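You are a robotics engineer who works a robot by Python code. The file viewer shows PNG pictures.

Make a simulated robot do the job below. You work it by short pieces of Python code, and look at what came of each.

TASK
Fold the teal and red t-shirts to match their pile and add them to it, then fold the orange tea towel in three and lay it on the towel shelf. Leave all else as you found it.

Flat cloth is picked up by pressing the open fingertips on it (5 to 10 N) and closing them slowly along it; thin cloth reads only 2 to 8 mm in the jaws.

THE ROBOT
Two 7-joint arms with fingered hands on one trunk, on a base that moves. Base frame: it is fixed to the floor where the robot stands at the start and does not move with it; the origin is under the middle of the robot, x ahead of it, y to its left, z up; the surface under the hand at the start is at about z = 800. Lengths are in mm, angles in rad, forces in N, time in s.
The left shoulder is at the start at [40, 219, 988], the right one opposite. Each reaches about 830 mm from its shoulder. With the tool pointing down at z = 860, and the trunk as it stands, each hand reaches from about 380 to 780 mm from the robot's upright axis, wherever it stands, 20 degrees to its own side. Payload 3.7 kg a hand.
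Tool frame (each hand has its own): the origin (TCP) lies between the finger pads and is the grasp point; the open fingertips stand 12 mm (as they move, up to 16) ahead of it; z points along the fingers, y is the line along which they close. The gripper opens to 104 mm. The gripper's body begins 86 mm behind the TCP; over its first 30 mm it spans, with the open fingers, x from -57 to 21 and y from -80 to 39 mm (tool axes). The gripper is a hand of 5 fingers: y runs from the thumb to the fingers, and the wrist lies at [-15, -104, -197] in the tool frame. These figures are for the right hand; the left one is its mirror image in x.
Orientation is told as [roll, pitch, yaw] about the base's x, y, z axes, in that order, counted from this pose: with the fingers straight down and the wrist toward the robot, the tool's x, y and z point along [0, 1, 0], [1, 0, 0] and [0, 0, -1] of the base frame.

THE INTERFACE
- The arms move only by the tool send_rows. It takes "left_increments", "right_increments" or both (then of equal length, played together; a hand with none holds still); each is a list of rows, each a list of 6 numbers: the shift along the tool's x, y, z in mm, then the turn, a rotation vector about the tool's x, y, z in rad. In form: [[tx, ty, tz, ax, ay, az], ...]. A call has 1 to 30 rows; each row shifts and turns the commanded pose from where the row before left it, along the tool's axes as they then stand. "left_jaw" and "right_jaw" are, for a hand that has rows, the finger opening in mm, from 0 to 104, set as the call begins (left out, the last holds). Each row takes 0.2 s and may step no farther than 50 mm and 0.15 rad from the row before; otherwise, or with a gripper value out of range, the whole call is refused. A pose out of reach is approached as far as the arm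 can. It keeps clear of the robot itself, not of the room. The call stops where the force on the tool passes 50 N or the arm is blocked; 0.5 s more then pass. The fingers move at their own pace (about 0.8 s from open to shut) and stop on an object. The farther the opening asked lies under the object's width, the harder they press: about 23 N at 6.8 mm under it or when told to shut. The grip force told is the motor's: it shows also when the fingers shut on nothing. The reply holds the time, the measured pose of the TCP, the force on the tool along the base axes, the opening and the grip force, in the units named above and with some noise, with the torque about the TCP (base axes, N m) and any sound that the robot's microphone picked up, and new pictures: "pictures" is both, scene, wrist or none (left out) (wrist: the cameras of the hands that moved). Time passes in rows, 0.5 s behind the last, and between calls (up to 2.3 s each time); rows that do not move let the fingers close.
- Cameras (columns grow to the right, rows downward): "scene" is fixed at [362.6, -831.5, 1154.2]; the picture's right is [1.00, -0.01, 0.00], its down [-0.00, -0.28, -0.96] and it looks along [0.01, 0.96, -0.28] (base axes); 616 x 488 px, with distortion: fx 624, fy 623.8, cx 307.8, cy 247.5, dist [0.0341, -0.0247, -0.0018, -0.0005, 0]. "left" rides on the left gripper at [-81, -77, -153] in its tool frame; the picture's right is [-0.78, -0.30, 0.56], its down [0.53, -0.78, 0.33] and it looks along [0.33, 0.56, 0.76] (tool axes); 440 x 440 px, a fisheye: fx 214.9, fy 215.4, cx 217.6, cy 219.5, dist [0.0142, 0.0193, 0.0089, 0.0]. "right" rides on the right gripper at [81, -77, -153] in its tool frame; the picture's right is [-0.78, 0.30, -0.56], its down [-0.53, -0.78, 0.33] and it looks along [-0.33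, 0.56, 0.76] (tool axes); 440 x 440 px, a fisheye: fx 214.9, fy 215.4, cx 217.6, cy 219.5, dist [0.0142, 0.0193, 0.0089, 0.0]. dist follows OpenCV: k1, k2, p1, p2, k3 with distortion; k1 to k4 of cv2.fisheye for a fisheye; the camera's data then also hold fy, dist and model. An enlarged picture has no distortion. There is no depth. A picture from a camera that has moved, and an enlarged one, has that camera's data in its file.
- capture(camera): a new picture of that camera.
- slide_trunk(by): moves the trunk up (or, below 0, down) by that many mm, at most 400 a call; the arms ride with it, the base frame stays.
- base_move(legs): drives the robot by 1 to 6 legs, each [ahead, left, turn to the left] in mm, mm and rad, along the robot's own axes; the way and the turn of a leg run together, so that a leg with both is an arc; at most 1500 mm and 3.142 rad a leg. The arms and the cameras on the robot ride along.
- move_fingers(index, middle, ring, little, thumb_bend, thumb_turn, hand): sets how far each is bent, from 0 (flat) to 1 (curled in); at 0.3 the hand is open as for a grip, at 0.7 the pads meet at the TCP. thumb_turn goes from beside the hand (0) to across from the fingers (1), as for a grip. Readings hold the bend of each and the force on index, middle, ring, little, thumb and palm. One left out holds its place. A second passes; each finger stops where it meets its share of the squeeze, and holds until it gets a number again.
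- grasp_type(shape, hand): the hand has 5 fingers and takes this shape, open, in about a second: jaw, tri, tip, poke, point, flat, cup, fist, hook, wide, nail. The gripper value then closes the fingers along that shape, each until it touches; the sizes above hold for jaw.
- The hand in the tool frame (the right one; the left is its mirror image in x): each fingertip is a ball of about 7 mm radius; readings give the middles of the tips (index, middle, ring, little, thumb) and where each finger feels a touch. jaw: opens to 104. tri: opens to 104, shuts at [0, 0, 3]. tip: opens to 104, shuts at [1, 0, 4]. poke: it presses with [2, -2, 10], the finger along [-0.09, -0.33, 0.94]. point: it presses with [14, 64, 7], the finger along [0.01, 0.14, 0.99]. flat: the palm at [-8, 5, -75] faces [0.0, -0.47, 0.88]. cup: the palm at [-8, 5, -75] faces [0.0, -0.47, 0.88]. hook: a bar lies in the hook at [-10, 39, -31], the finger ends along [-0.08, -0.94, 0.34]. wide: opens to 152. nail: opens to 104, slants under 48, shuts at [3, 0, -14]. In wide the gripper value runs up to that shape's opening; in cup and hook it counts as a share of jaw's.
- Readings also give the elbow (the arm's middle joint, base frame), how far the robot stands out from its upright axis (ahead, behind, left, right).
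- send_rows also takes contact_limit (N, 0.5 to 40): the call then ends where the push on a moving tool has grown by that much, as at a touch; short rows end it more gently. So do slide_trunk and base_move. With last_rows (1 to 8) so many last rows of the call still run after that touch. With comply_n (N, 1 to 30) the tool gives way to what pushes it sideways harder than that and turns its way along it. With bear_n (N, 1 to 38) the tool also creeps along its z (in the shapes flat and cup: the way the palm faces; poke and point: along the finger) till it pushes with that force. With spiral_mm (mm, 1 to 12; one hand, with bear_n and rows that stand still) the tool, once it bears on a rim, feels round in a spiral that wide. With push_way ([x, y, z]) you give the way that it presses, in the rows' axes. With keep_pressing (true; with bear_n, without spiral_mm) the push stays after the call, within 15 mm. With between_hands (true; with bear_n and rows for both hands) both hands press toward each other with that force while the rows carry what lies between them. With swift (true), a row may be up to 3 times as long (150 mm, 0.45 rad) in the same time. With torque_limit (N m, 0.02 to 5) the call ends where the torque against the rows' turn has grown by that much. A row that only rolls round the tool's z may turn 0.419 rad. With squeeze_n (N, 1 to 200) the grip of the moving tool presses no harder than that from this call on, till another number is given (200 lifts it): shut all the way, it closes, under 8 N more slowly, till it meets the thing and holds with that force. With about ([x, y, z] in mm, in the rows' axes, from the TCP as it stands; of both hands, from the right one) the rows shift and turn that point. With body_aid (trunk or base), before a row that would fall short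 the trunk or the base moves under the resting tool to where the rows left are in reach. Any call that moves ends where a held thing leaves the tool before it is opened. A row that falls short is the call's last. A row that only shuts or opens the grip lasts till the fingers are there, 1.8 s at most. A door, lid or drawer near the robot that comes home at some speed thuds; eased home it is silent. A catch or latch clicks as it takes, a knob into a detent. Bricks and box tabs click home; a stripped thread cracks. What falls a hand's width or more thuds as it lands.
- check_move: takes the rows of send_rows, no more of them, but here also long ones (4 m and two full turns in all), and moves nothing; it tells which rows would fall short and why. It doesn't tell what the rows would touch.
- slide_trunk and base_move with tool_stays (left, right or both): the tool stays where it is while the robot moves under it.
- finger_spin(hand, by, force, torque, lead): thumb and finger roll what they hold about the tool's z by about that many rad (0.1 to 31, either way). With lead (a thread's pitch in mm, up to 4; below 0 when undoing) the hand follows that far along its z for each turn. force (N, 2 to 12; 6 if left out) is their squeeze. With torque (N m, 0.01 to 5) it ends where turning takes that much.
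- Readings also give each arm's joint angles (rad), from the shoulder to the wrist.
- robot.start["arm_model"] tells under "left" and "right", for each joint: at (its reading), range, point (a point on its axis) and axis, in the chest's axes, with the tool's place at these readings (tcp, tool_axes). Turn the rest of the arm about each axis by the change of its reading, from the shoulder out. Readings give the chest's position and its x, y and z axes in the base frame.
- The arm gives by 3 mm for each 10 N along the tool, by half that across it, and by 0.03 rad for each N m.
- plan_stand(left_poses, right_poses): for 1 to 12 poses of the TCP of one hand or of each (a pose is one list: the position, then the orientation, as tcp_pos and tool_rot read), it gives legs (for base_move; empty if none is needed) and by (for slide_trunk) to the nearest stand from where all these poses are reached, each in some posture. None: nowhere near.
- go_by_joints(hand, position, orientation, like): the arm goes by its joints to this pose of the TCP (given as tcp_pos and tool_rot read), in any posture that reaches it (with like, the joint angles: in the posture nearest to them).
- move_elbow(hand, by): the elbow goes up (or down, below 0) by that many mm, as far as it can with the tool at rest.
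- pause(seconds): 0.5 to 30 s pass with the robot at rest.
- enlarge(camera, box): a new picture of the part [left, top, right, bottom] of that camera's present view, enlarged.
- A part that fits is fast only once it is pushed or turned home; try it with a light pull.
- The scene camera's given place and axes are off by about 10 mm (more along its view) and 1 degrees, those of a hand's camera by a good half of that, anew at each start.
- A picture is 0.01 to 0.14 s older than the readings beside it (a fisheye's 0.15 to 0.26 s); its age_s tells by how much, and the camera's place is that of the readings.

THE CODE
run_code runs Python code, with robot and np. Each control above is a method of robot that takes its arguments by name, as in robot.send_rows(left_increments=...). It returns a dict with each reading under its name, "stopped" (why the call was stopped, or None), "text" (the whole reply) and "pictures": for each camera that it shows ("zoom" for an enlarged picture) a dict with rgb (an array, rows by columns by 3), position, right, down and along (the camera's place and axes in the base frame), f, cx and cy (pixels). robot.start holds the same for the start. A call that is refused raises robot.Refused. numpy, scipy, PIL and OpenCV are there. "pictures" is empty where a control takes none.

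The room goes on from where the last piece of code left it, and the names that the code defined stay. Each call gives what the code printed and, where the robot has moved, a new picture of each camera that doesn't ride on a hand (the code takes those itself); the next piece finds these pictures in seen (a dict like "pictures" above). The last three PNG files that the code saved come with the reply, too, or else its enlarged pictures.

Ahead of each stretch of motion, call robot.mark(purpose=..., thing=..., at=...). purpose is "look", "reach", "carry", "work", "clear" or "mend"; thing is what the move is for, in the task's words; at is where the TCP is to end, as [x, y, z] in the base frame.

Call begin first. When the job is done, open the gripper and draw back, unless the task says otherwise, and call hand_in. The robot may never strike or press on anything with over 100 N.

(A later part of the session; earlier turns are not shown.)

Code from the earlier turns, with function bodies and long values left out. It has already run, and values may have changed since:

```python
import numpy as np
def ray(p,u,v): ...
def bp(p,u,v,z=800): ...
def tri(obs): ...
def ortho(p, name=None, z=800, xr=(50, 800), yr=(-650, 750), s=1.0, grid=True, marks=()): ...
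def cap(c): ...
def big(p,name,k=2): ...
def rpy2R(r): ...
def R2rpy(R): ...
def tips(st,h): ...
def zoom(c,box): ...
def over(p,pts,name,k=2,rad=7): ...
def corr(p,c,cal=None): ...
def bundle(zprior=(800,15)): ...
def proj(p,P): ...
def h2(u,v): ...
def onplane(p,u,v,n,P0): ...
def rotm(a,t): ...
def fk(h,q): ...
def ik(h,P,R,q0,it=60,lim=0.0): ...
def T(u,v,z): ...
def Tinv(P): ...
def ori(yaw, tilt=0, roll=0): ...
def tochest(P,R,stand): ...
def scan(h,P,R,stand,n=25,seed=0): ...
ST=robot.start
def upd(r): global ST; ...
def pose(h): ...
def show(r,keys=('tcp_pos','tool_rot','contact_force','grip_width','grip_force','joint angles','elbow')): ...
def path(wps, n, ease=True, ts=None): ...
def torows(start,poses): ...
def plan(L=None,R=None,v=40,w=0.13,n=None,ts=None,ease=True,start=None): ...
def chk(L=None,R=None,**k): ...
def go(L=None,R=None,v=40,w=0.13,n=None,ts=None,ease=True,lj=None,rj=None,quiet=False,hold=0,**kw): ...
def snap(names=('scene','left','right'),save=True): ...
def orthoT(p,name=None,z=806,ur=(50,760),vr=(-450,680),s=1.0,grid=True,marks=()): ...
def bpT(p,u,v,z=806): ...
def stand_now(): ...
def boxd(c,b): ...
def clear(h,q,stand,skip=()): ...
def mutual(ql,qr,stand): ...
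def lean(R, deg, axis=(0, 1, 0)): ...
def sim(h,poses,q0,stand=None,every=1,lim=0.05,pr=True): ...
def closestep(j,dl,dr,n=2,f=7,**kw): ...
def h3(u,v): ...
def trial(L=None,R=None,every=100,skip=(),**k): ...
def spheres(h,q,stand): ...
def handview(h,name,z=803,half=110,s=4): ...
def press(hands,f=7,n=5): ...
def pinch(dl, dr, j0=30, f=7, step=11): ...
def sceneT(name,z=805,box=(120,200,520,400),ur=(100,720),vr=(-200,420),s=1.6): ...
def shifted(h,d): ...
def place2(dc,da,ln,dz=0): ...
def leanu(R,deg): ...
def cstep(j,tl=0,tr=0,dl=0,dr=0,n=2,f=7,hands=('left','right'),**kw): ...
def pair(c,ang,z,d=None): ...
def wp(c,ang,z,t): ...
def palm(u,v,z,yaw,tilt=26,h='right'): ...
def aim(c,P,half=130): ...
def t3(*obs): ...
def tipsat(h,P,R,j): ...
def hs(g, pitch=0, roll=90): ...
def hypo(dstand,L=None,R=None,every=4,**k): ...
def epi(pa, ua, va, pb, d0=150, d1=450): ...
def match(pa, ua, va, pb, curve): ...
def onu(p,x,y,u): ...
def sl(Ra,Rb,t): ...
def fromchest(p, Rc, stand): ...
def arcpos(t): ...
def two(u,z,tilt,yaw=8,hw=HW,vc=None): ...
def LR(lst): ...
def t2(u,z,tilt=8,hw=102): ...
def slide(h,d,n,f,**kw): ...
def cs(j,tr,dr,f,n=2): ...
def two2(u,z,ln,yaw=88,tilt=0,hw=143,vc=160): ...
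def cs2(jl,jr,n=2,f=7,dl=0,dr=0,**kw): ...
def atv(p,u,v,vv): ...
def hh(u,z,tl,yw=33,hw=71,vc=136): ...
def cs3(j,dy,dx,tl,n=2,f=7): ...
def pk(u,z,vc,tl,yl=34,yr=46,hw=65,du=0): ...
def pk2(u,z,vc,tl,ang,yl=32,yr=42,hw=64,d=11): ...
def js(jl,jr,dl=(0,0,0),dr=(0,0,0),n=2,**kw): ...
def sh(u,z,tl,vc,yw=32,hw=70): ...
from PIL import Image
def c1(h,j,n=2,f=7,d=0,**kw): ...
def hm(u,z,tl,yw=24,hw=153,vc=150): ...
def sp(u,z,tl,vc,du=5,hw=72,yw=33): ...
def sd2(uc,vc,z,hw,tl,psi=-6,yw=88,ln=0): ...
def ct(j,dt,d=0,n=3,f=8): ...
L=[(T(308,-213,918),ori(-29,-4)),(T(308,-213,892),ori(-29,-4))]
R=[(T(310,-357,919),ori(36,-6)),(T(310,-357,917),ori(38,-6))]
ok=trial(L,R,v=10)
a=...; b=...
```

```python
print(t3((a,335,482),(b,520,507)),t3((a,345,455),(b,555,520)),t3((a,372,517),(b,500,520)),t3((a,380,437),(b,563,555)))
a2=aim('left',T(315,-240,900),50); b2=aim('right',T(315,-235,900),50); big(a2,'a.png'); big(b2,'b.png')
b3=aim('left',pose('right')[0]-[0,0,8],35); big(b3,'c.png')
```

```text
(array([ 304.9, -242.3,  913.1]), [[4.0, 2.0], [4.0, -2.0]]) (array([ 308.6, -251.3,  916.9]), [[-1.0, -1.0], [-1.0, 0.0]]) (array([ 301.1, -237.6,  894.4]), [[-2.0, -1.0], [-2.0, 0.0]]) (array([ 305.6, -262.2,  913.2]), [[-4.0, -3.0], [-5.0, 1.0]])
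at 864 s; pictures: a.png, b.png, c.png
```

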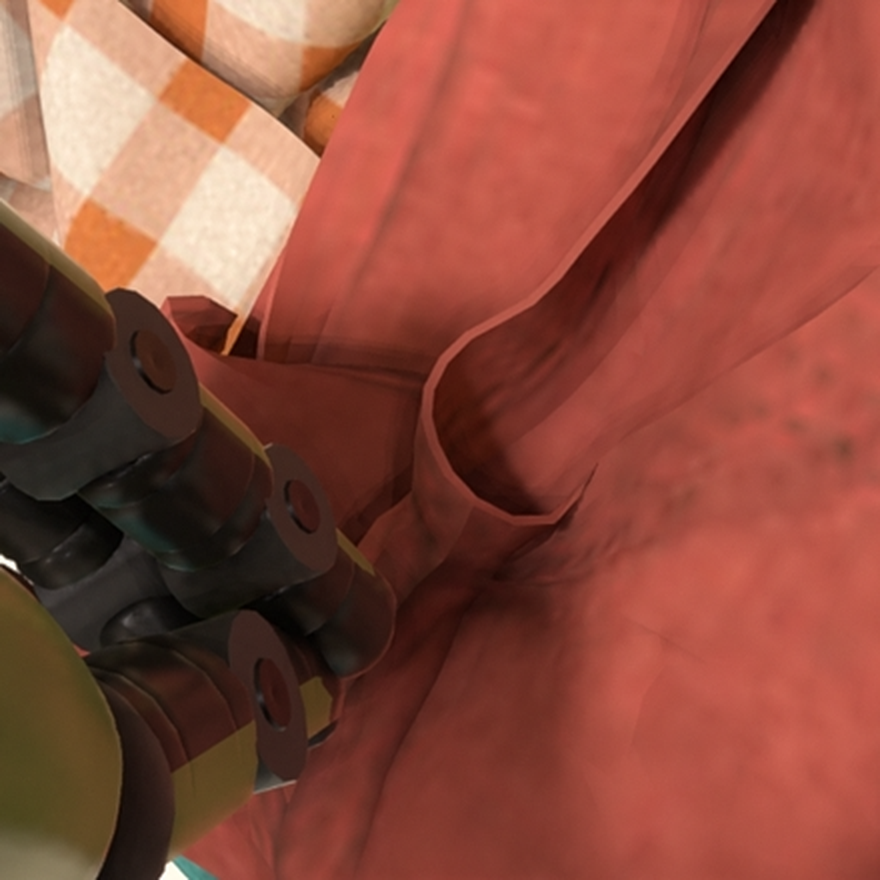

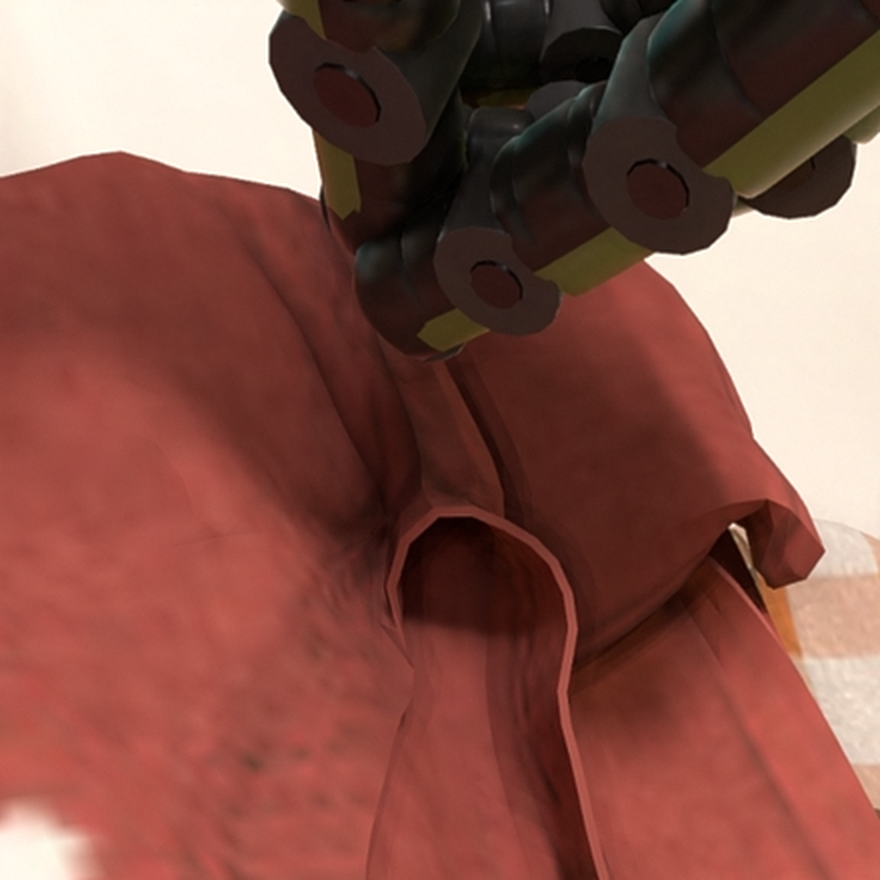

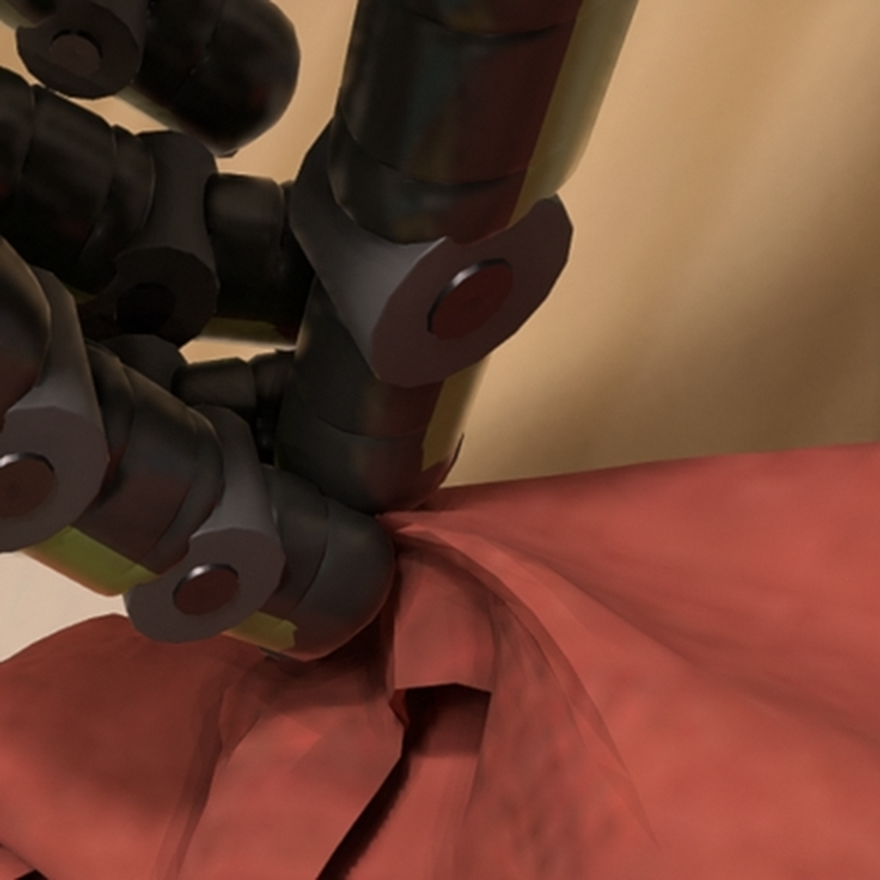

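```python
sd=stand_now(); res=[]
for yl in(-25,-35,-45):
  for yr in(45,55,65):
    for tr in(-4,10):
        L=[(T(306,-243,906),ori(yl,0))]; R=[(T(310,-358,917),ori(yr,tr))]
        rows,PP=plan(L,R,v=30); Q={h:sim(h,PP[h],ST[h+'_joint angles'],every=100,lim=0.02,pr=False) for h in PP}
        res.append((mutual(Q['left'][-1],Q['right'][-1],sd),yl,yr,tr))
for r_ in sorted(res,reverse=True)[:10]: print(r_)
```

```text
((47, 'fingers', 'fingers'), -25, 55, 10)
((46, 'fingers', 'fingers'), -35, 45, 10)
((43, 'fingers', 'fingers'), -25, 65, 10)
((42, 'fingers', 'fingers'), -35, 55, 10)
((42, 'cam', 'cam'), -25, 45, 10)
((40, 'fingers', 'fingers'), -45, 45, 10)
((38, 'fingers', 'fingers'), -35, 65, 10)
((36, 'fingers', 'fingers'), -45, 55, 10)
((32, 'knuckle', 'knuckle'), -35, 45, -4)
((32, 'fingers', 'fingers'), -45, 65, 10)
at 864 s; pictures: none, as the robot has not moved
```

```python
L=[(T(306,-218,934),ori(-30,0)),(T(307,-244,934),ori(-28,0)),(T(307,-245,903),ori(-28,0))]
R=[(T(310,-358,917),ori(42,0)),(T(310,-358,917),ori(46,4)),(T(310,-358,917),ori(48,4))]
ok=trial(L,R,n=10); print(ok)
if ok[0] and ok[1]>15 and ok[2]>8:
    go(L,R,n=10,lj=30,quiet=True)
    js(16,None); js(0,None,n=3)
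    go([(T(314,-242,922),ori(-28,0))],None,v=10)
    a=aim('left',T(310,-270,895),100); b=aim('right',T(310,-250,900),80); big(a,'a.png'); big(b,'b.png')
```

```text
clear {'left': ((54, 'fingers', 'towel'), 9), 'right': ((60, 'fingers', 'towel'), 0)} mutual ((28, 'cam', 'cam'), 5) end q {'left': [1.56, -0.12, -1.6, 1.52, 0.96, -1.3, 1.23], 'right': [0.9, 1.37, -0.83, 1.93, 1.74, -1.01, -0.39]}
10 rows; every row is in reach
left fingertips at the last pose, as now bent (base frame): [[290.0, -277.0, 898.0], [299.0, -261.0, 898.0], [307.0, -248.0, 903.0], [317.0, -235.0, 915.0], [292.0, -268.0, 902.0]]
right fingertips at the last pose, as now bent (base frame): [[287.0, -370.0, 912.0], [296.0, -382.0, 914.0], [303.0, -397.0, 917.0], [314.0, -407.0, 929.0], [286.0, -380.0, 918.0]]
(True, 54, 28)
[('l', [307.0, -246.0, 903.0], [-0.2, -1.0, 1.2], 17.4, 0.0)] None
[('l', [307.0, -246.0, 903.0], [-0.1, 0.6, 0.5], 0.1, 20.2)] None
t 871.7 stopped: None base [-136.2, -43.7, -0.07] chest [-133.0, -41.1, 1118.8]
  left T [315.0, -243.0, 922.0] tcp_pos=[296.1, -265.2, 922.1] tool_rot=[-0.001, 0.002, -0.561] contact_force=[0.1, 0.2, 0.3] grip_width=0.1 grip_force=20.2 joint angles=[1.581, -0.11, -1.574, 1.504, 0.983, -1.304, 1.213] elbow=[230.1, 99.3, 1121.1]
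  right T [310.0, -357.0, 917.0] tcp_pos=[282.8, -379.1, 917.4] tool_rot=[0.002, -0.067, 0.763] contact_force=[-0.4, 0.1, -0.3] grip_width=0.0 grip_force=19.7 joint angles=[0.911, 1.381, -0.864, 1.936, 1.731, -0.991, -0.389] elbow=[-68.9, -571.4, 1084.3]
   left joints allow a turn about the tool's z of: [1.745, -0.873]
at 872 s; pictures: scene, a.png, b.png
```

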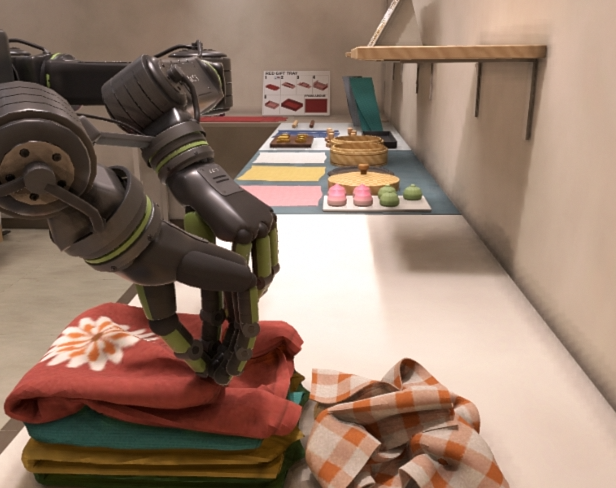

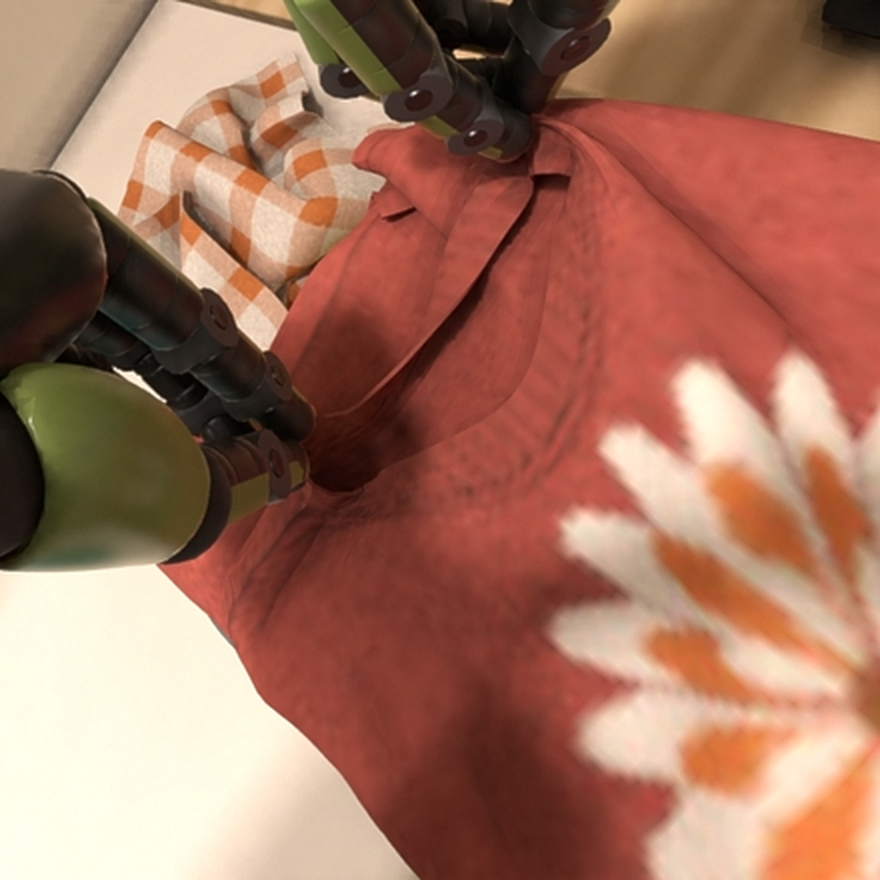

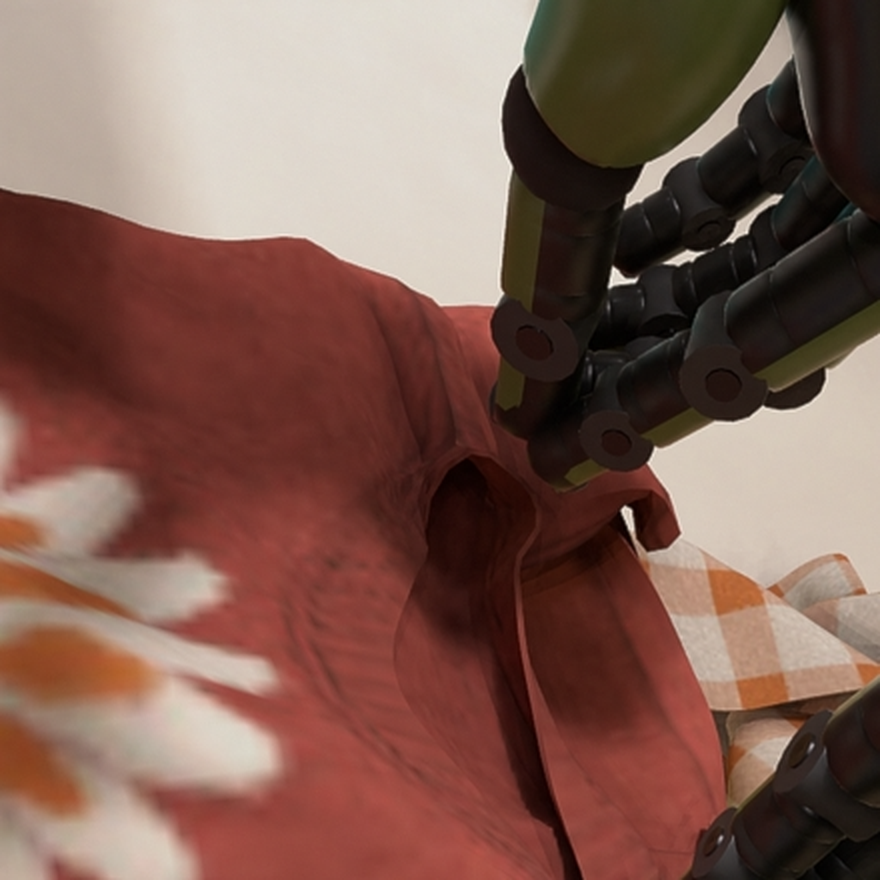

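```python
L=[(T(296,-218,930),ori(-30,0)),(T(284,-210,915),ori(-30,0)),(T(288,-209,898),ori(-30,0))]
R=[(T(312,-357,918),ori(46,4)),(T(314,-356,919),ori(44,4)),(T(318,-356,920),ori(42,4))]
ok=trial(L,R,n=6); print(ok)
if ok[0] and ok[2]>8:
    go(L,R,n=6,quiet=True)
    robot.mark(purpose='work',thing='red t-shirt',at=T(350,-280,900).tolist())
    L=[(T(330,-207,897),ori(-30,0))]; R=[(T(352,-352,916),ori(42,4))]
    go(L,R,n=6)
    c=corr(zoom('scene',(0,250,330,488)),'scene'); big(c,'c.png')
    a=aim('left',T(310,-270,895),140); b=aim('right',T(310,-270,900),140); big(a,'a.png'); big(b,'b.png')
```

```text
clear {'left': ((64, 'fingers', 'towel'), 5), 'right': ((65, 'fingers', 'towel'), 4)} mutual ((46, 'cam', 'cam'), 0) end q {'left': [1.54, -0.01, -1.62, 1.7, 0.92, -1.3, 1.28], 'right': [0.92, 1.38, -0.87, 1.95, 1.64, -0.96, -0.24]}
6 rows; every row is in reach
left fingertips at the last pose, as now bent (base frame): [[271.0, -239.0, 894.0], [281.0, -223.0, 894.0], [291.0, -209.0, 898.0], [300.0, -198.0, 910.0], [273.0, -229.0, 896.0]]
right fingertips at the last pose, as now bent (base frame): [[295.0, -370.0, 915.0], [303.0, -383.0, 917.0], [309.0, -399.0, 920.0], [319.0, -410.0, 932.0], [294.0, -380.0, 919.0]]
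(True, 64, 46)
t 877.6 stopped: None base [-136.2, -43.7, -0.07] chest [-132.6, -40.8, 1118.8]
  left T [329.0, -207.0, 896.0] tcp_pos=[313.1, -230.9, 895.6] tool_rot=[0.005, 0.002, -0.601] contact_force=[-0.9, 0.7, -0.5] grip_width=0.1 grip_force=19.9 joint angles=[1.536, 0.005, -1.609, 1.573, 0.953, -1.229, 1.15] elbow=[233.7, 135.1, 1105.5]
  right T [353.0, -350.0, 916.0] tcp_pos=[325.7, -375.4, 915.7] tool_rot=[-0.007, -0.073, 0.658] contact_force=[0.1, -0.7, -0.3] grip_width=0.0 grip_force=20.0 joint angles=[0.962, 1.253, -0.873, 1.85, 1.578, -1.025, -0.244] elbow=[-35.7, -564.1, 1065.6]
   left joints allow a turn about the tool's z of: [1.92, -1.222] | right joints allow a turn about the tool's z of: [2.967, -2.793]
at 879 s; pictures: scene, c.png, a.png, b.png
```

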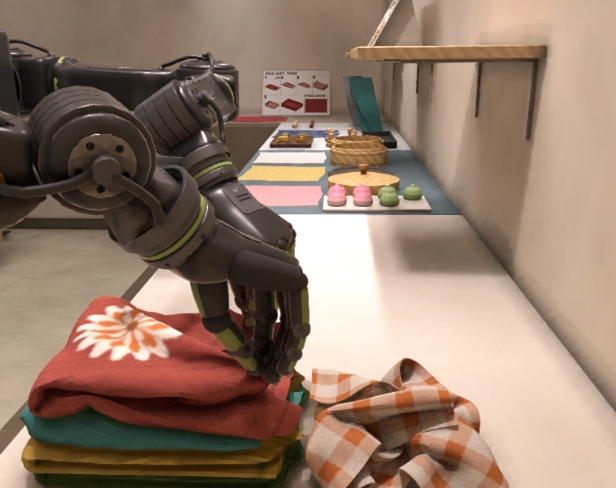

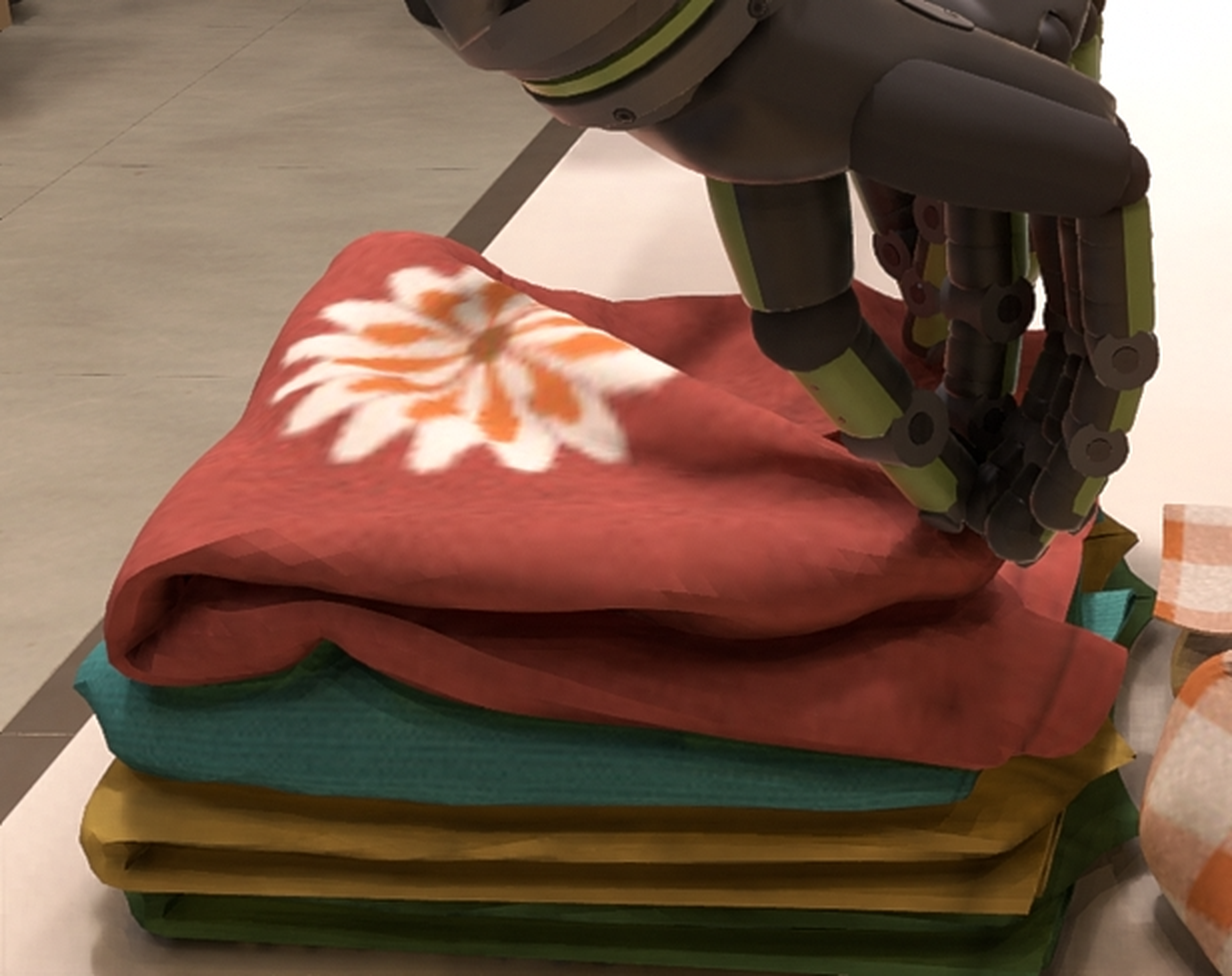

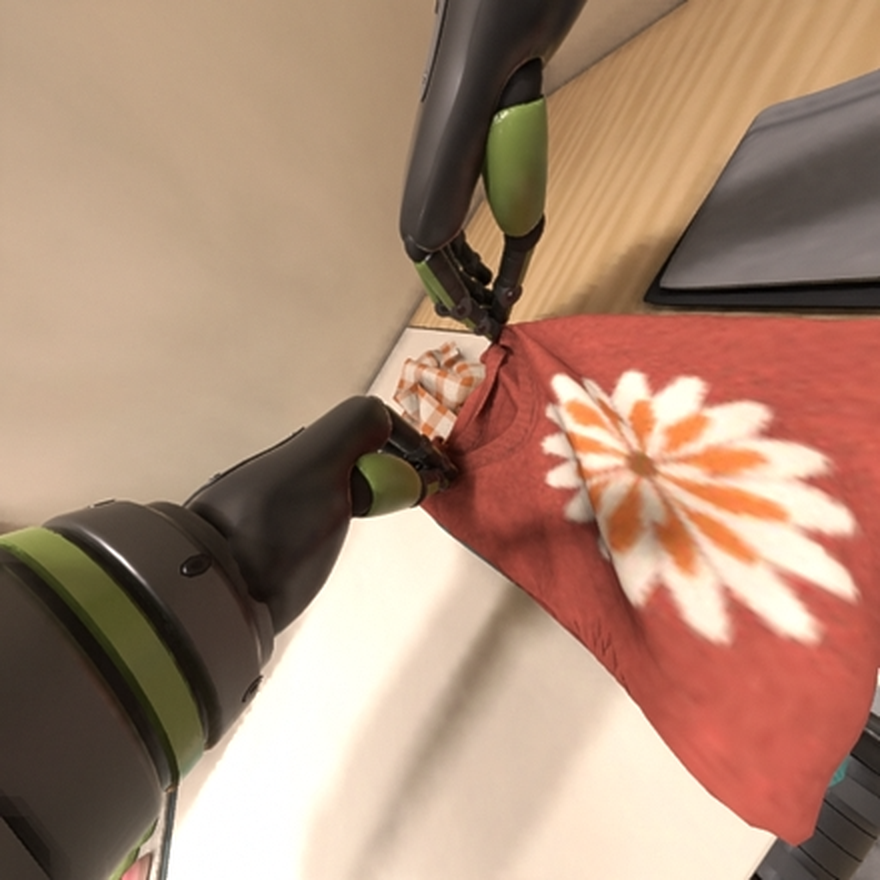

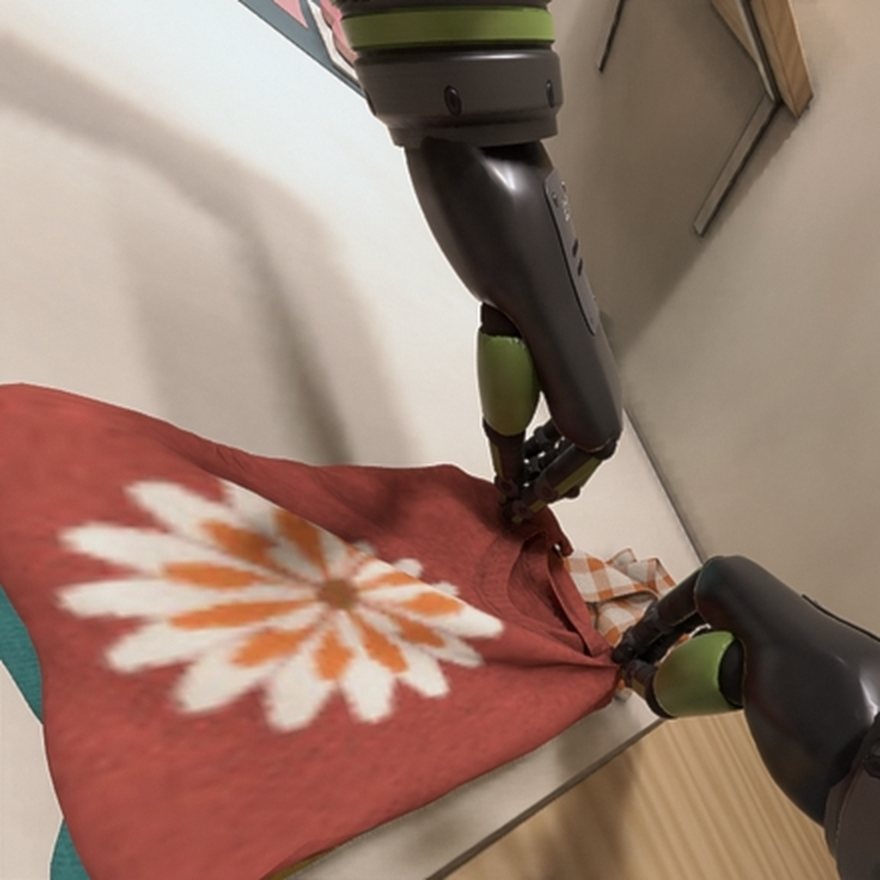

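```python
go([(T(355,-205,894),ori(-30,0))],[(T(357,-352,897),ori(42,4))],n=4,quiet=True)
robot.mark(purpose='clear',thing='red t-shirt',at=T(390,-280,960).tolist())
L=[(T(372,-204,897),ori(-30,0)),(T(385,-195,935),ori(-32,2)),(T(390,-175,985),ori(-36,4))]; R=[(T(374,-346,898),ori(42,4)),(T(390,-345,925),ori(42,4)),(T(395,-355,985),ori(40,4))]
ok=trial(L,R,n=9); print(ok)
if ok[0] and ok[2]>8:
    go(L,R,n=9,rj=24,lj=24)
    c=corr(zoom('scene',(0,250,330,488)),'scene'); big(c,'c.png')
    pl=corr(cap('left'),'left'); pr=corr(cap('right'),'right')
    Image.fromarray(np.hstack([np.array(Image.fromarray(p['rgb']).resize((880,880),Image.LANCZOS)) for p in (pl,pr)])).save('h.png')
```

```text
clear {'left': ((24, 'fingers', 'towel'), 0), 'right': ((28, 'fingers', 'towel'), 0)} mutual ((60, 'cam', 'cam'), 1) end q {'left': [1.64, 0.12, -1.49, 1.48, 1.13, -1.15, 0.82], 'right': [1.17, 1.11, -0.85, 1.65, 1.58, -1.24, -0.24]}
9 rows; every row is in reach
left fingertips at the last pose, as now bent (base frame): [[374.0, -213.0, 982.0], [385.0, -198.0, 982.0], [394.0, -183.0, 986.0], [404.0, -173.0, 999.0], [376.0, -203.0, 983.0]]
right fingertips at the last pose, as now bent (base frame): [[373.0, -376.0, 982.0], [380.0, -389.0, 984.0], [385.0, -405.0, 986.0], [395.0, -417.0, 999.0], [370.0, -386.0, 986.0]]
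(True, 24, 60)
t 884.5 stopped: None base [-136.2, -43.7, -0.07] chest [-132.6, -42.3, 1117.9]
  left T [390.0, -175.0, 987.0] tcp_pos=[375.6, -203.2, 987.2] tool_rot=[0.005, -0.065, -0.702] contact_force=[0.3, 0.9, 0.4] grip_width=24.0 grip_force=0.1 joint angles=[1.649, 0.12, -1.477, 1.491, 1.133, -1.168, 0.826] elbow=[235.9, 171.9, 1144.8]
  right T [394.0, -357.0, 987.0] tcp_pos=[366.5, -384.8, 986.9] tool_rot=[0.003, -0.076, 0.621] contact_force=[-0.1, -0.3, -0.2] grip_width=25.3 grip_force=0.0 joint angles=[1.175, 1.108, -0.838, 1.658, 1.583, -1.251, -0.23] elbow=[19.9, -548.7, 1071.2]
   left joints allow a turn about the tool's z of: [1.571, -1.571] | right joints allow a turn about the tool's z of: [3.491, -2.269]
at 884 s; pictures: scene, c.png, h.png
```

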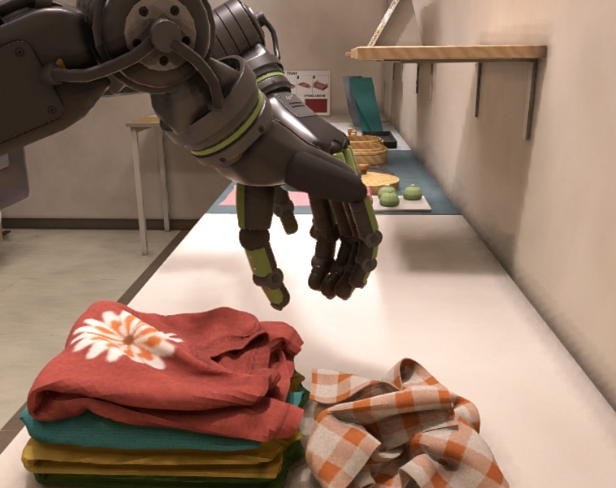

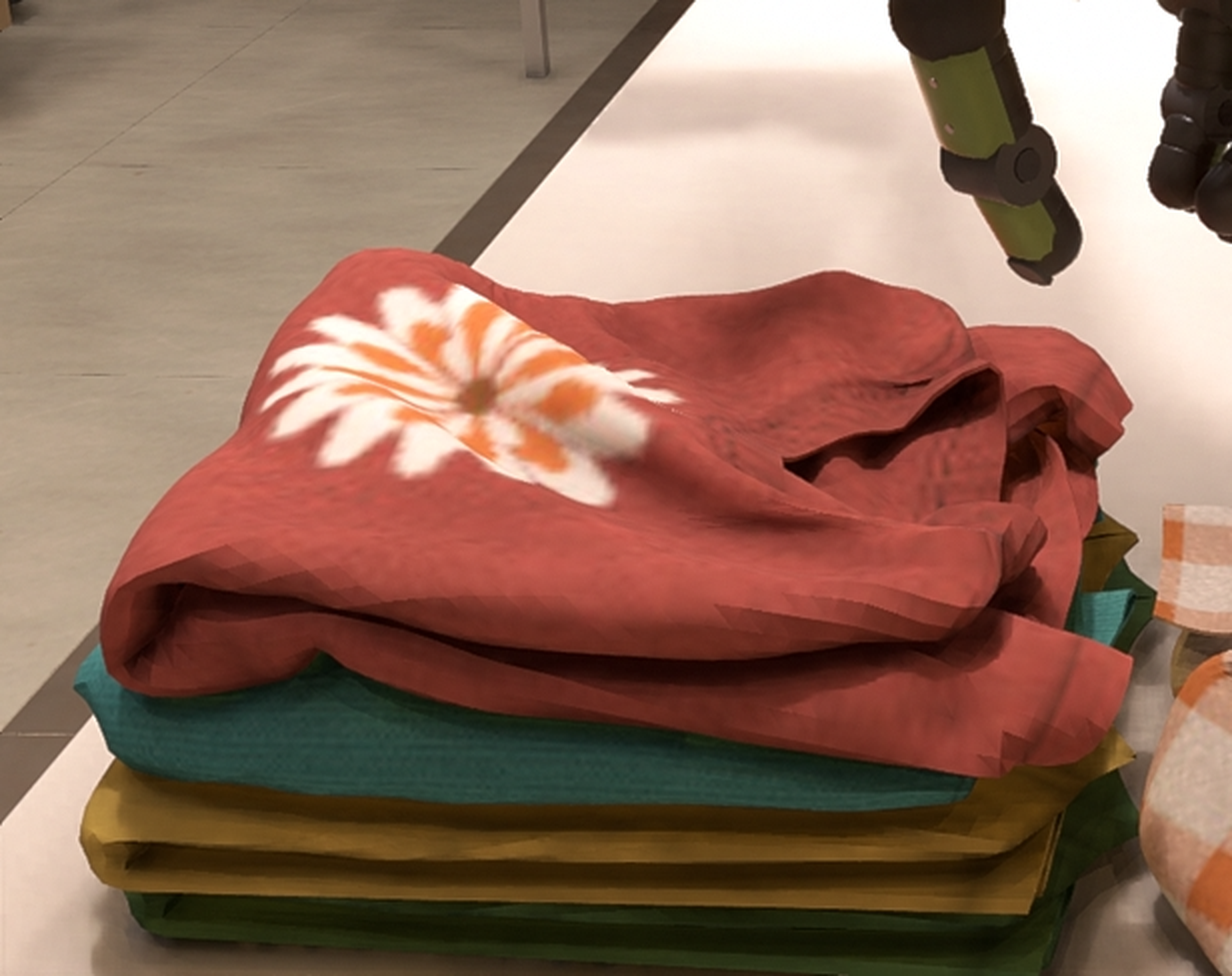

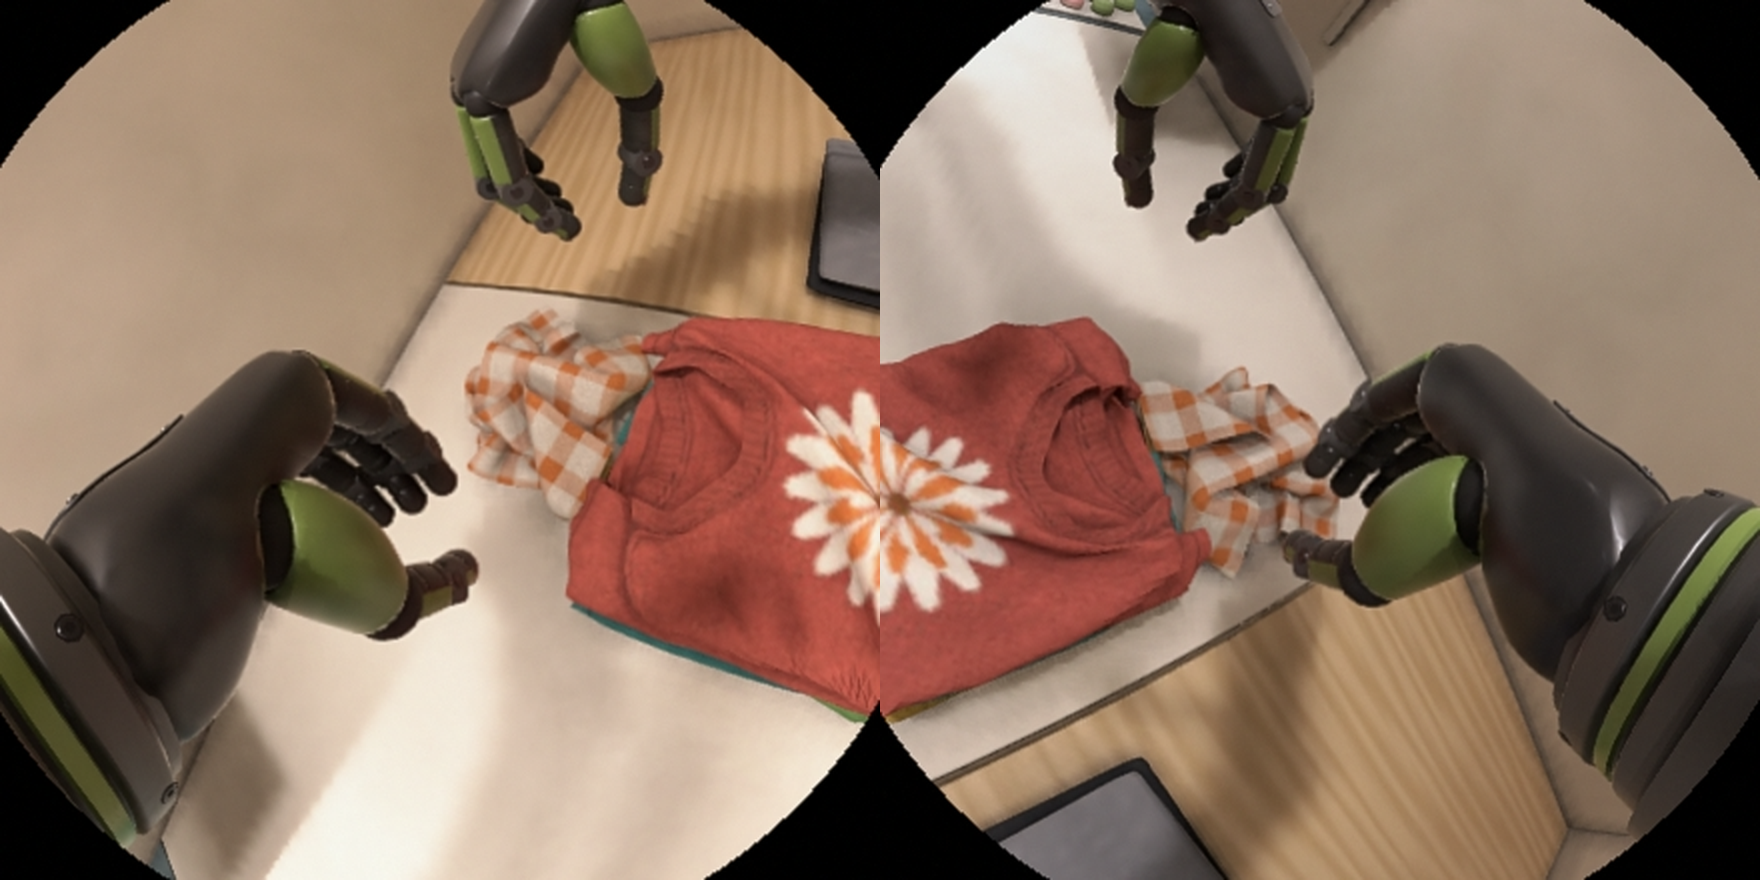

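```python
a=aim('left',T(290,-270,895),150); b=aim('right',T(290,-270,895),150)
orthoT(a,'o.png',z=895,ur=(130,430),vr=(-420,-130),s=2.8); orthoT(b,'o2.png',z=895,ur=(130,430),vr=(-420,-130),s=2.8)
print(t3((c,478,397),(pr,898-880,503)))
for px,vv in(((390,248),-195),((460,285),-225),((650,425),-285),((835,270),-190),((965,330),-195),((1000,372),-240),((1045,540),-335),((100,640),-368)): print(px,atv(c,*px,vv))
```

```text
(array([ 221.4, -274.1,  897.8]), [[-1.0, 0.0], [1.0, -0.0]])
(390, 248) [ 171.6 -195.   906.6]
(460, 285) [ 202.1 -225.   908.1]
(650, 425) [ 269.4 -285.   896.1]
(835, 270) [ 299.7 -190.   899.4]
(965, 330) [ 337.6 -195.   883.4]
(1000, 372) [ 352.7 -240.   891.2]
(1045, 540) [ 373.3 -335.   893.4]
(100, 640) [ 166.4 -368.   882.7]
at 884 s; pictures: o.png, o2.png
```

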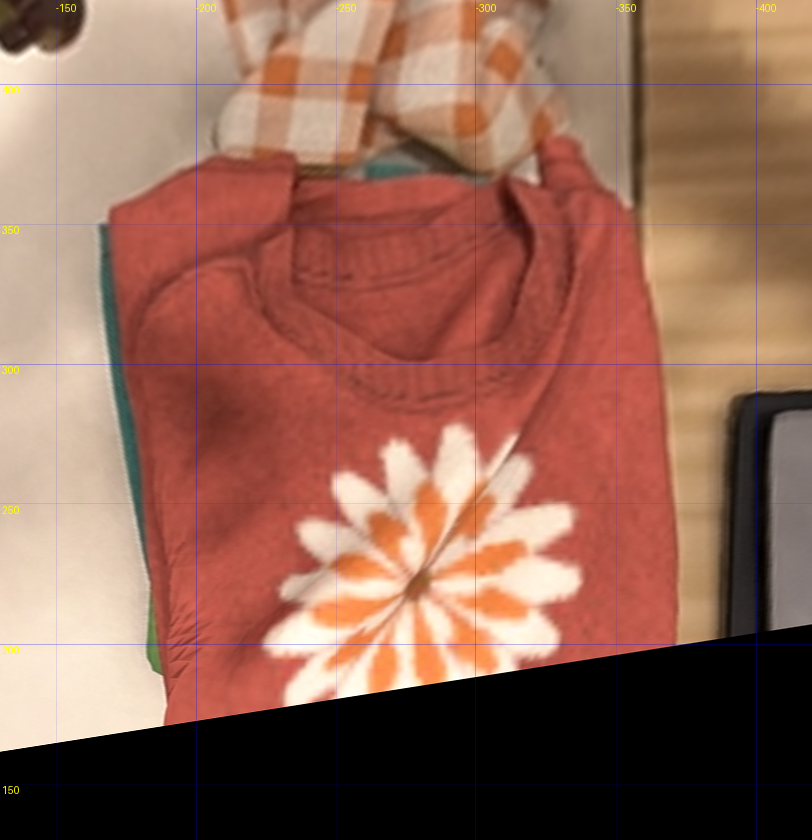

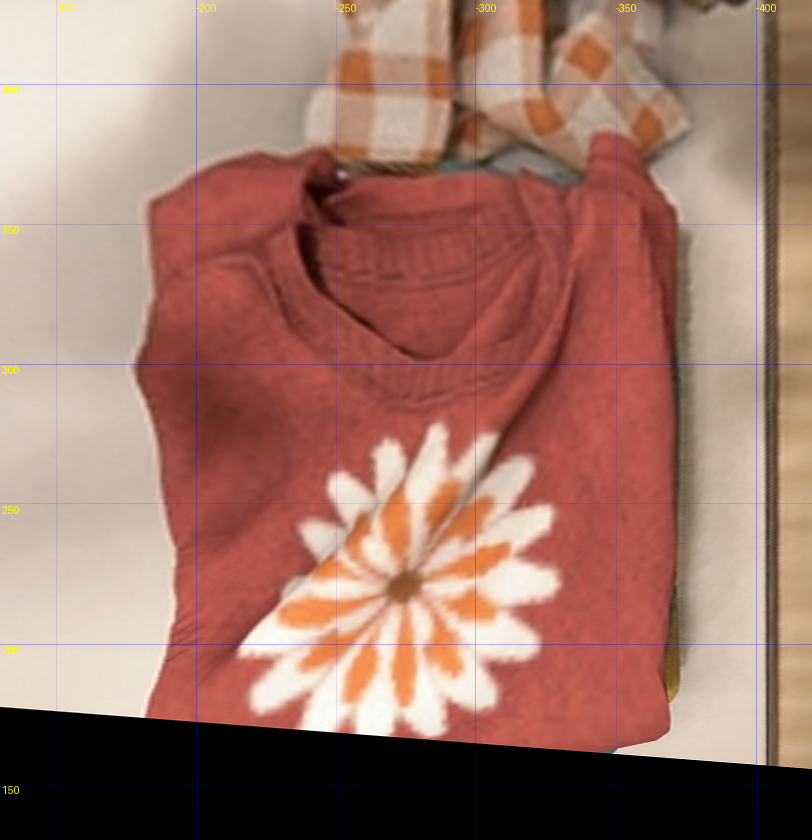

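```python
ta=aim('left',T(490,-295,830),120); tb=aim('right',T(490,-295,830),120); tc=corr(zoom('scene',(280,335,520,488)),'scene')
big(ta,'a.png'); big(tb,'b.png'); big(tc,'c.png')
```

```text
at 884 s; pictures: a.png, b.png, c.png
```

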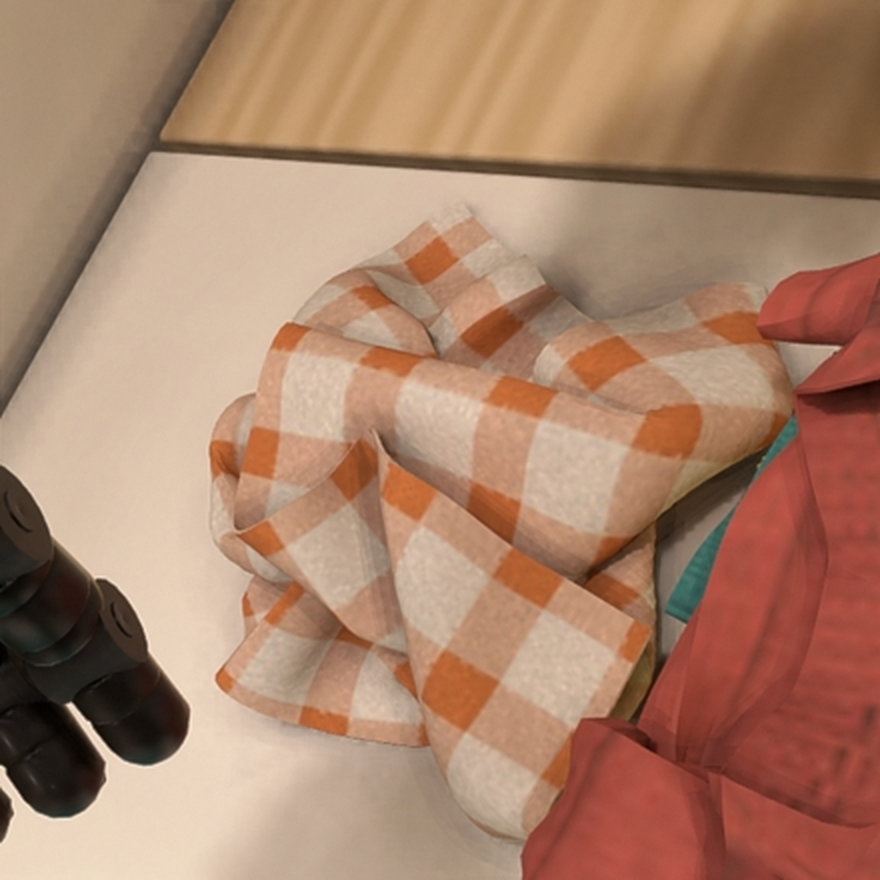

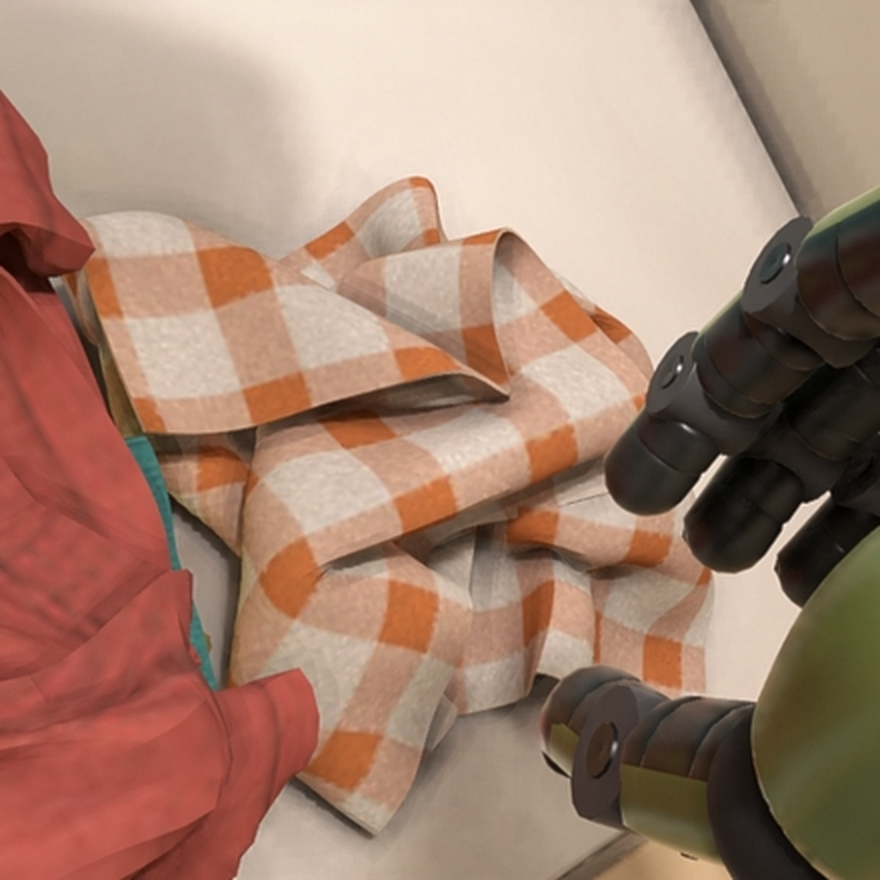

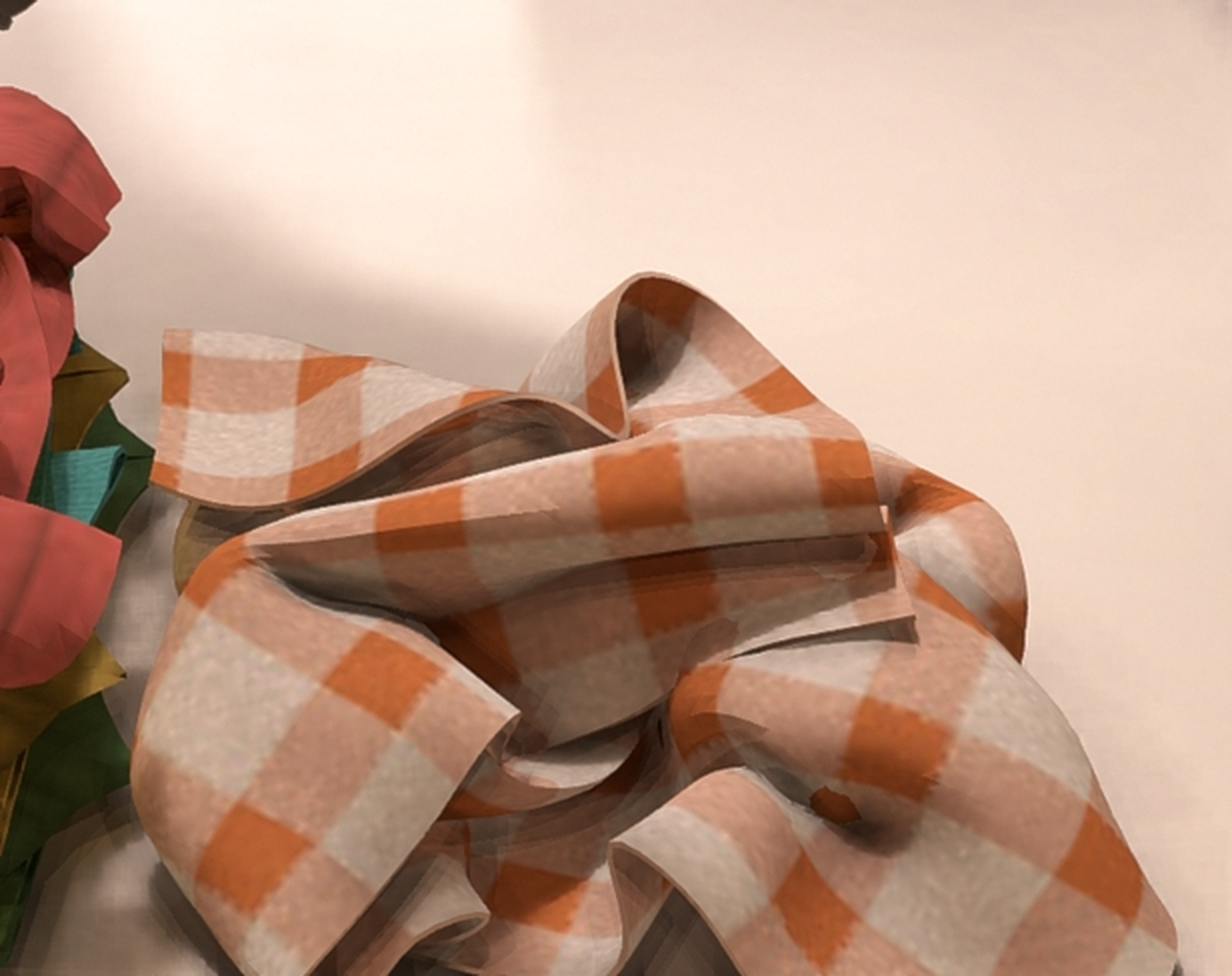

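```python
robot.mark(purpose='work',thing='red t-shirt',at=palm(232,-318,890,88)[0].tolist())
L=[(T(440,-150,975),ori(-62,4))]; R=[palm(300,-340,1000,65,18),palm(232,-318,945,88)]
L=[(T(415,-160,985),ori(-50,4)),L[0]]
print([np.round(Tinv(p)) for p,_ in R])
ok=trial(L,R+[palm(234,-316,885,88)] if False else R,v=26); print(ok)
ok2=trial(None,R+[palm(234,-316,880,88)],v=26); print(ok2)
```

```text
[array([ 301., -320.,  927.]), array([ 225., -289.,  875.])]
clear {'left': ((106, 'fore', 'shelf'), 10), 'right': ((50, 'knuckle', 'pile'), 10)} mutual ((107, 'fingers', 'fingers'), 2) end q {'left': [1.54, 0.14, -1.36, 1.15, 1.53, -1.04, -0.09], 'right': [0.52, 1.35, -0.74, 1.86, 2.44, -1.08, -1.49]}
11 rows; every row is in reach
left fingertips at the last pose, as now bent (base frame): [[429.0, -203.0, 972.0], [445.0, -196.0, 972.0], [460.0, -189.0, 976.0], [475.0, -185.0, 988.0], [419.0, -165.0, 970.0]]
right fingertips at the last pose, as now bent (base frame): [[200.0, -286.0, 880.0], [217.0, -287.0, 880.0], [234.0, -290.0, 884.0], [248.0, -296.0, 895.0], [202.0, -321.0, 864.0]]
(True, 50, 107)
clear {'right': ((-15, 'knuckle', 'pile'), 16)} mutual ((102, 'fingers', 'fingers'), 3) end q {'right': [0.45, 1.26, -0.81, 1.76, 2.39, -1.04, -1.61]}
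17 rows; every row is in reach
right fingertips at the last pose, as now bent (base frame): [[202.0, -284.0, 815.0], [219.0, -286.0, 815.0], [236.0, -288.0, 819.0], [250.0, -294.0, 830.0], [204.0, -320.0, 798.0]]
(True, -15, 102)
at 884 s; pictures: scene
```

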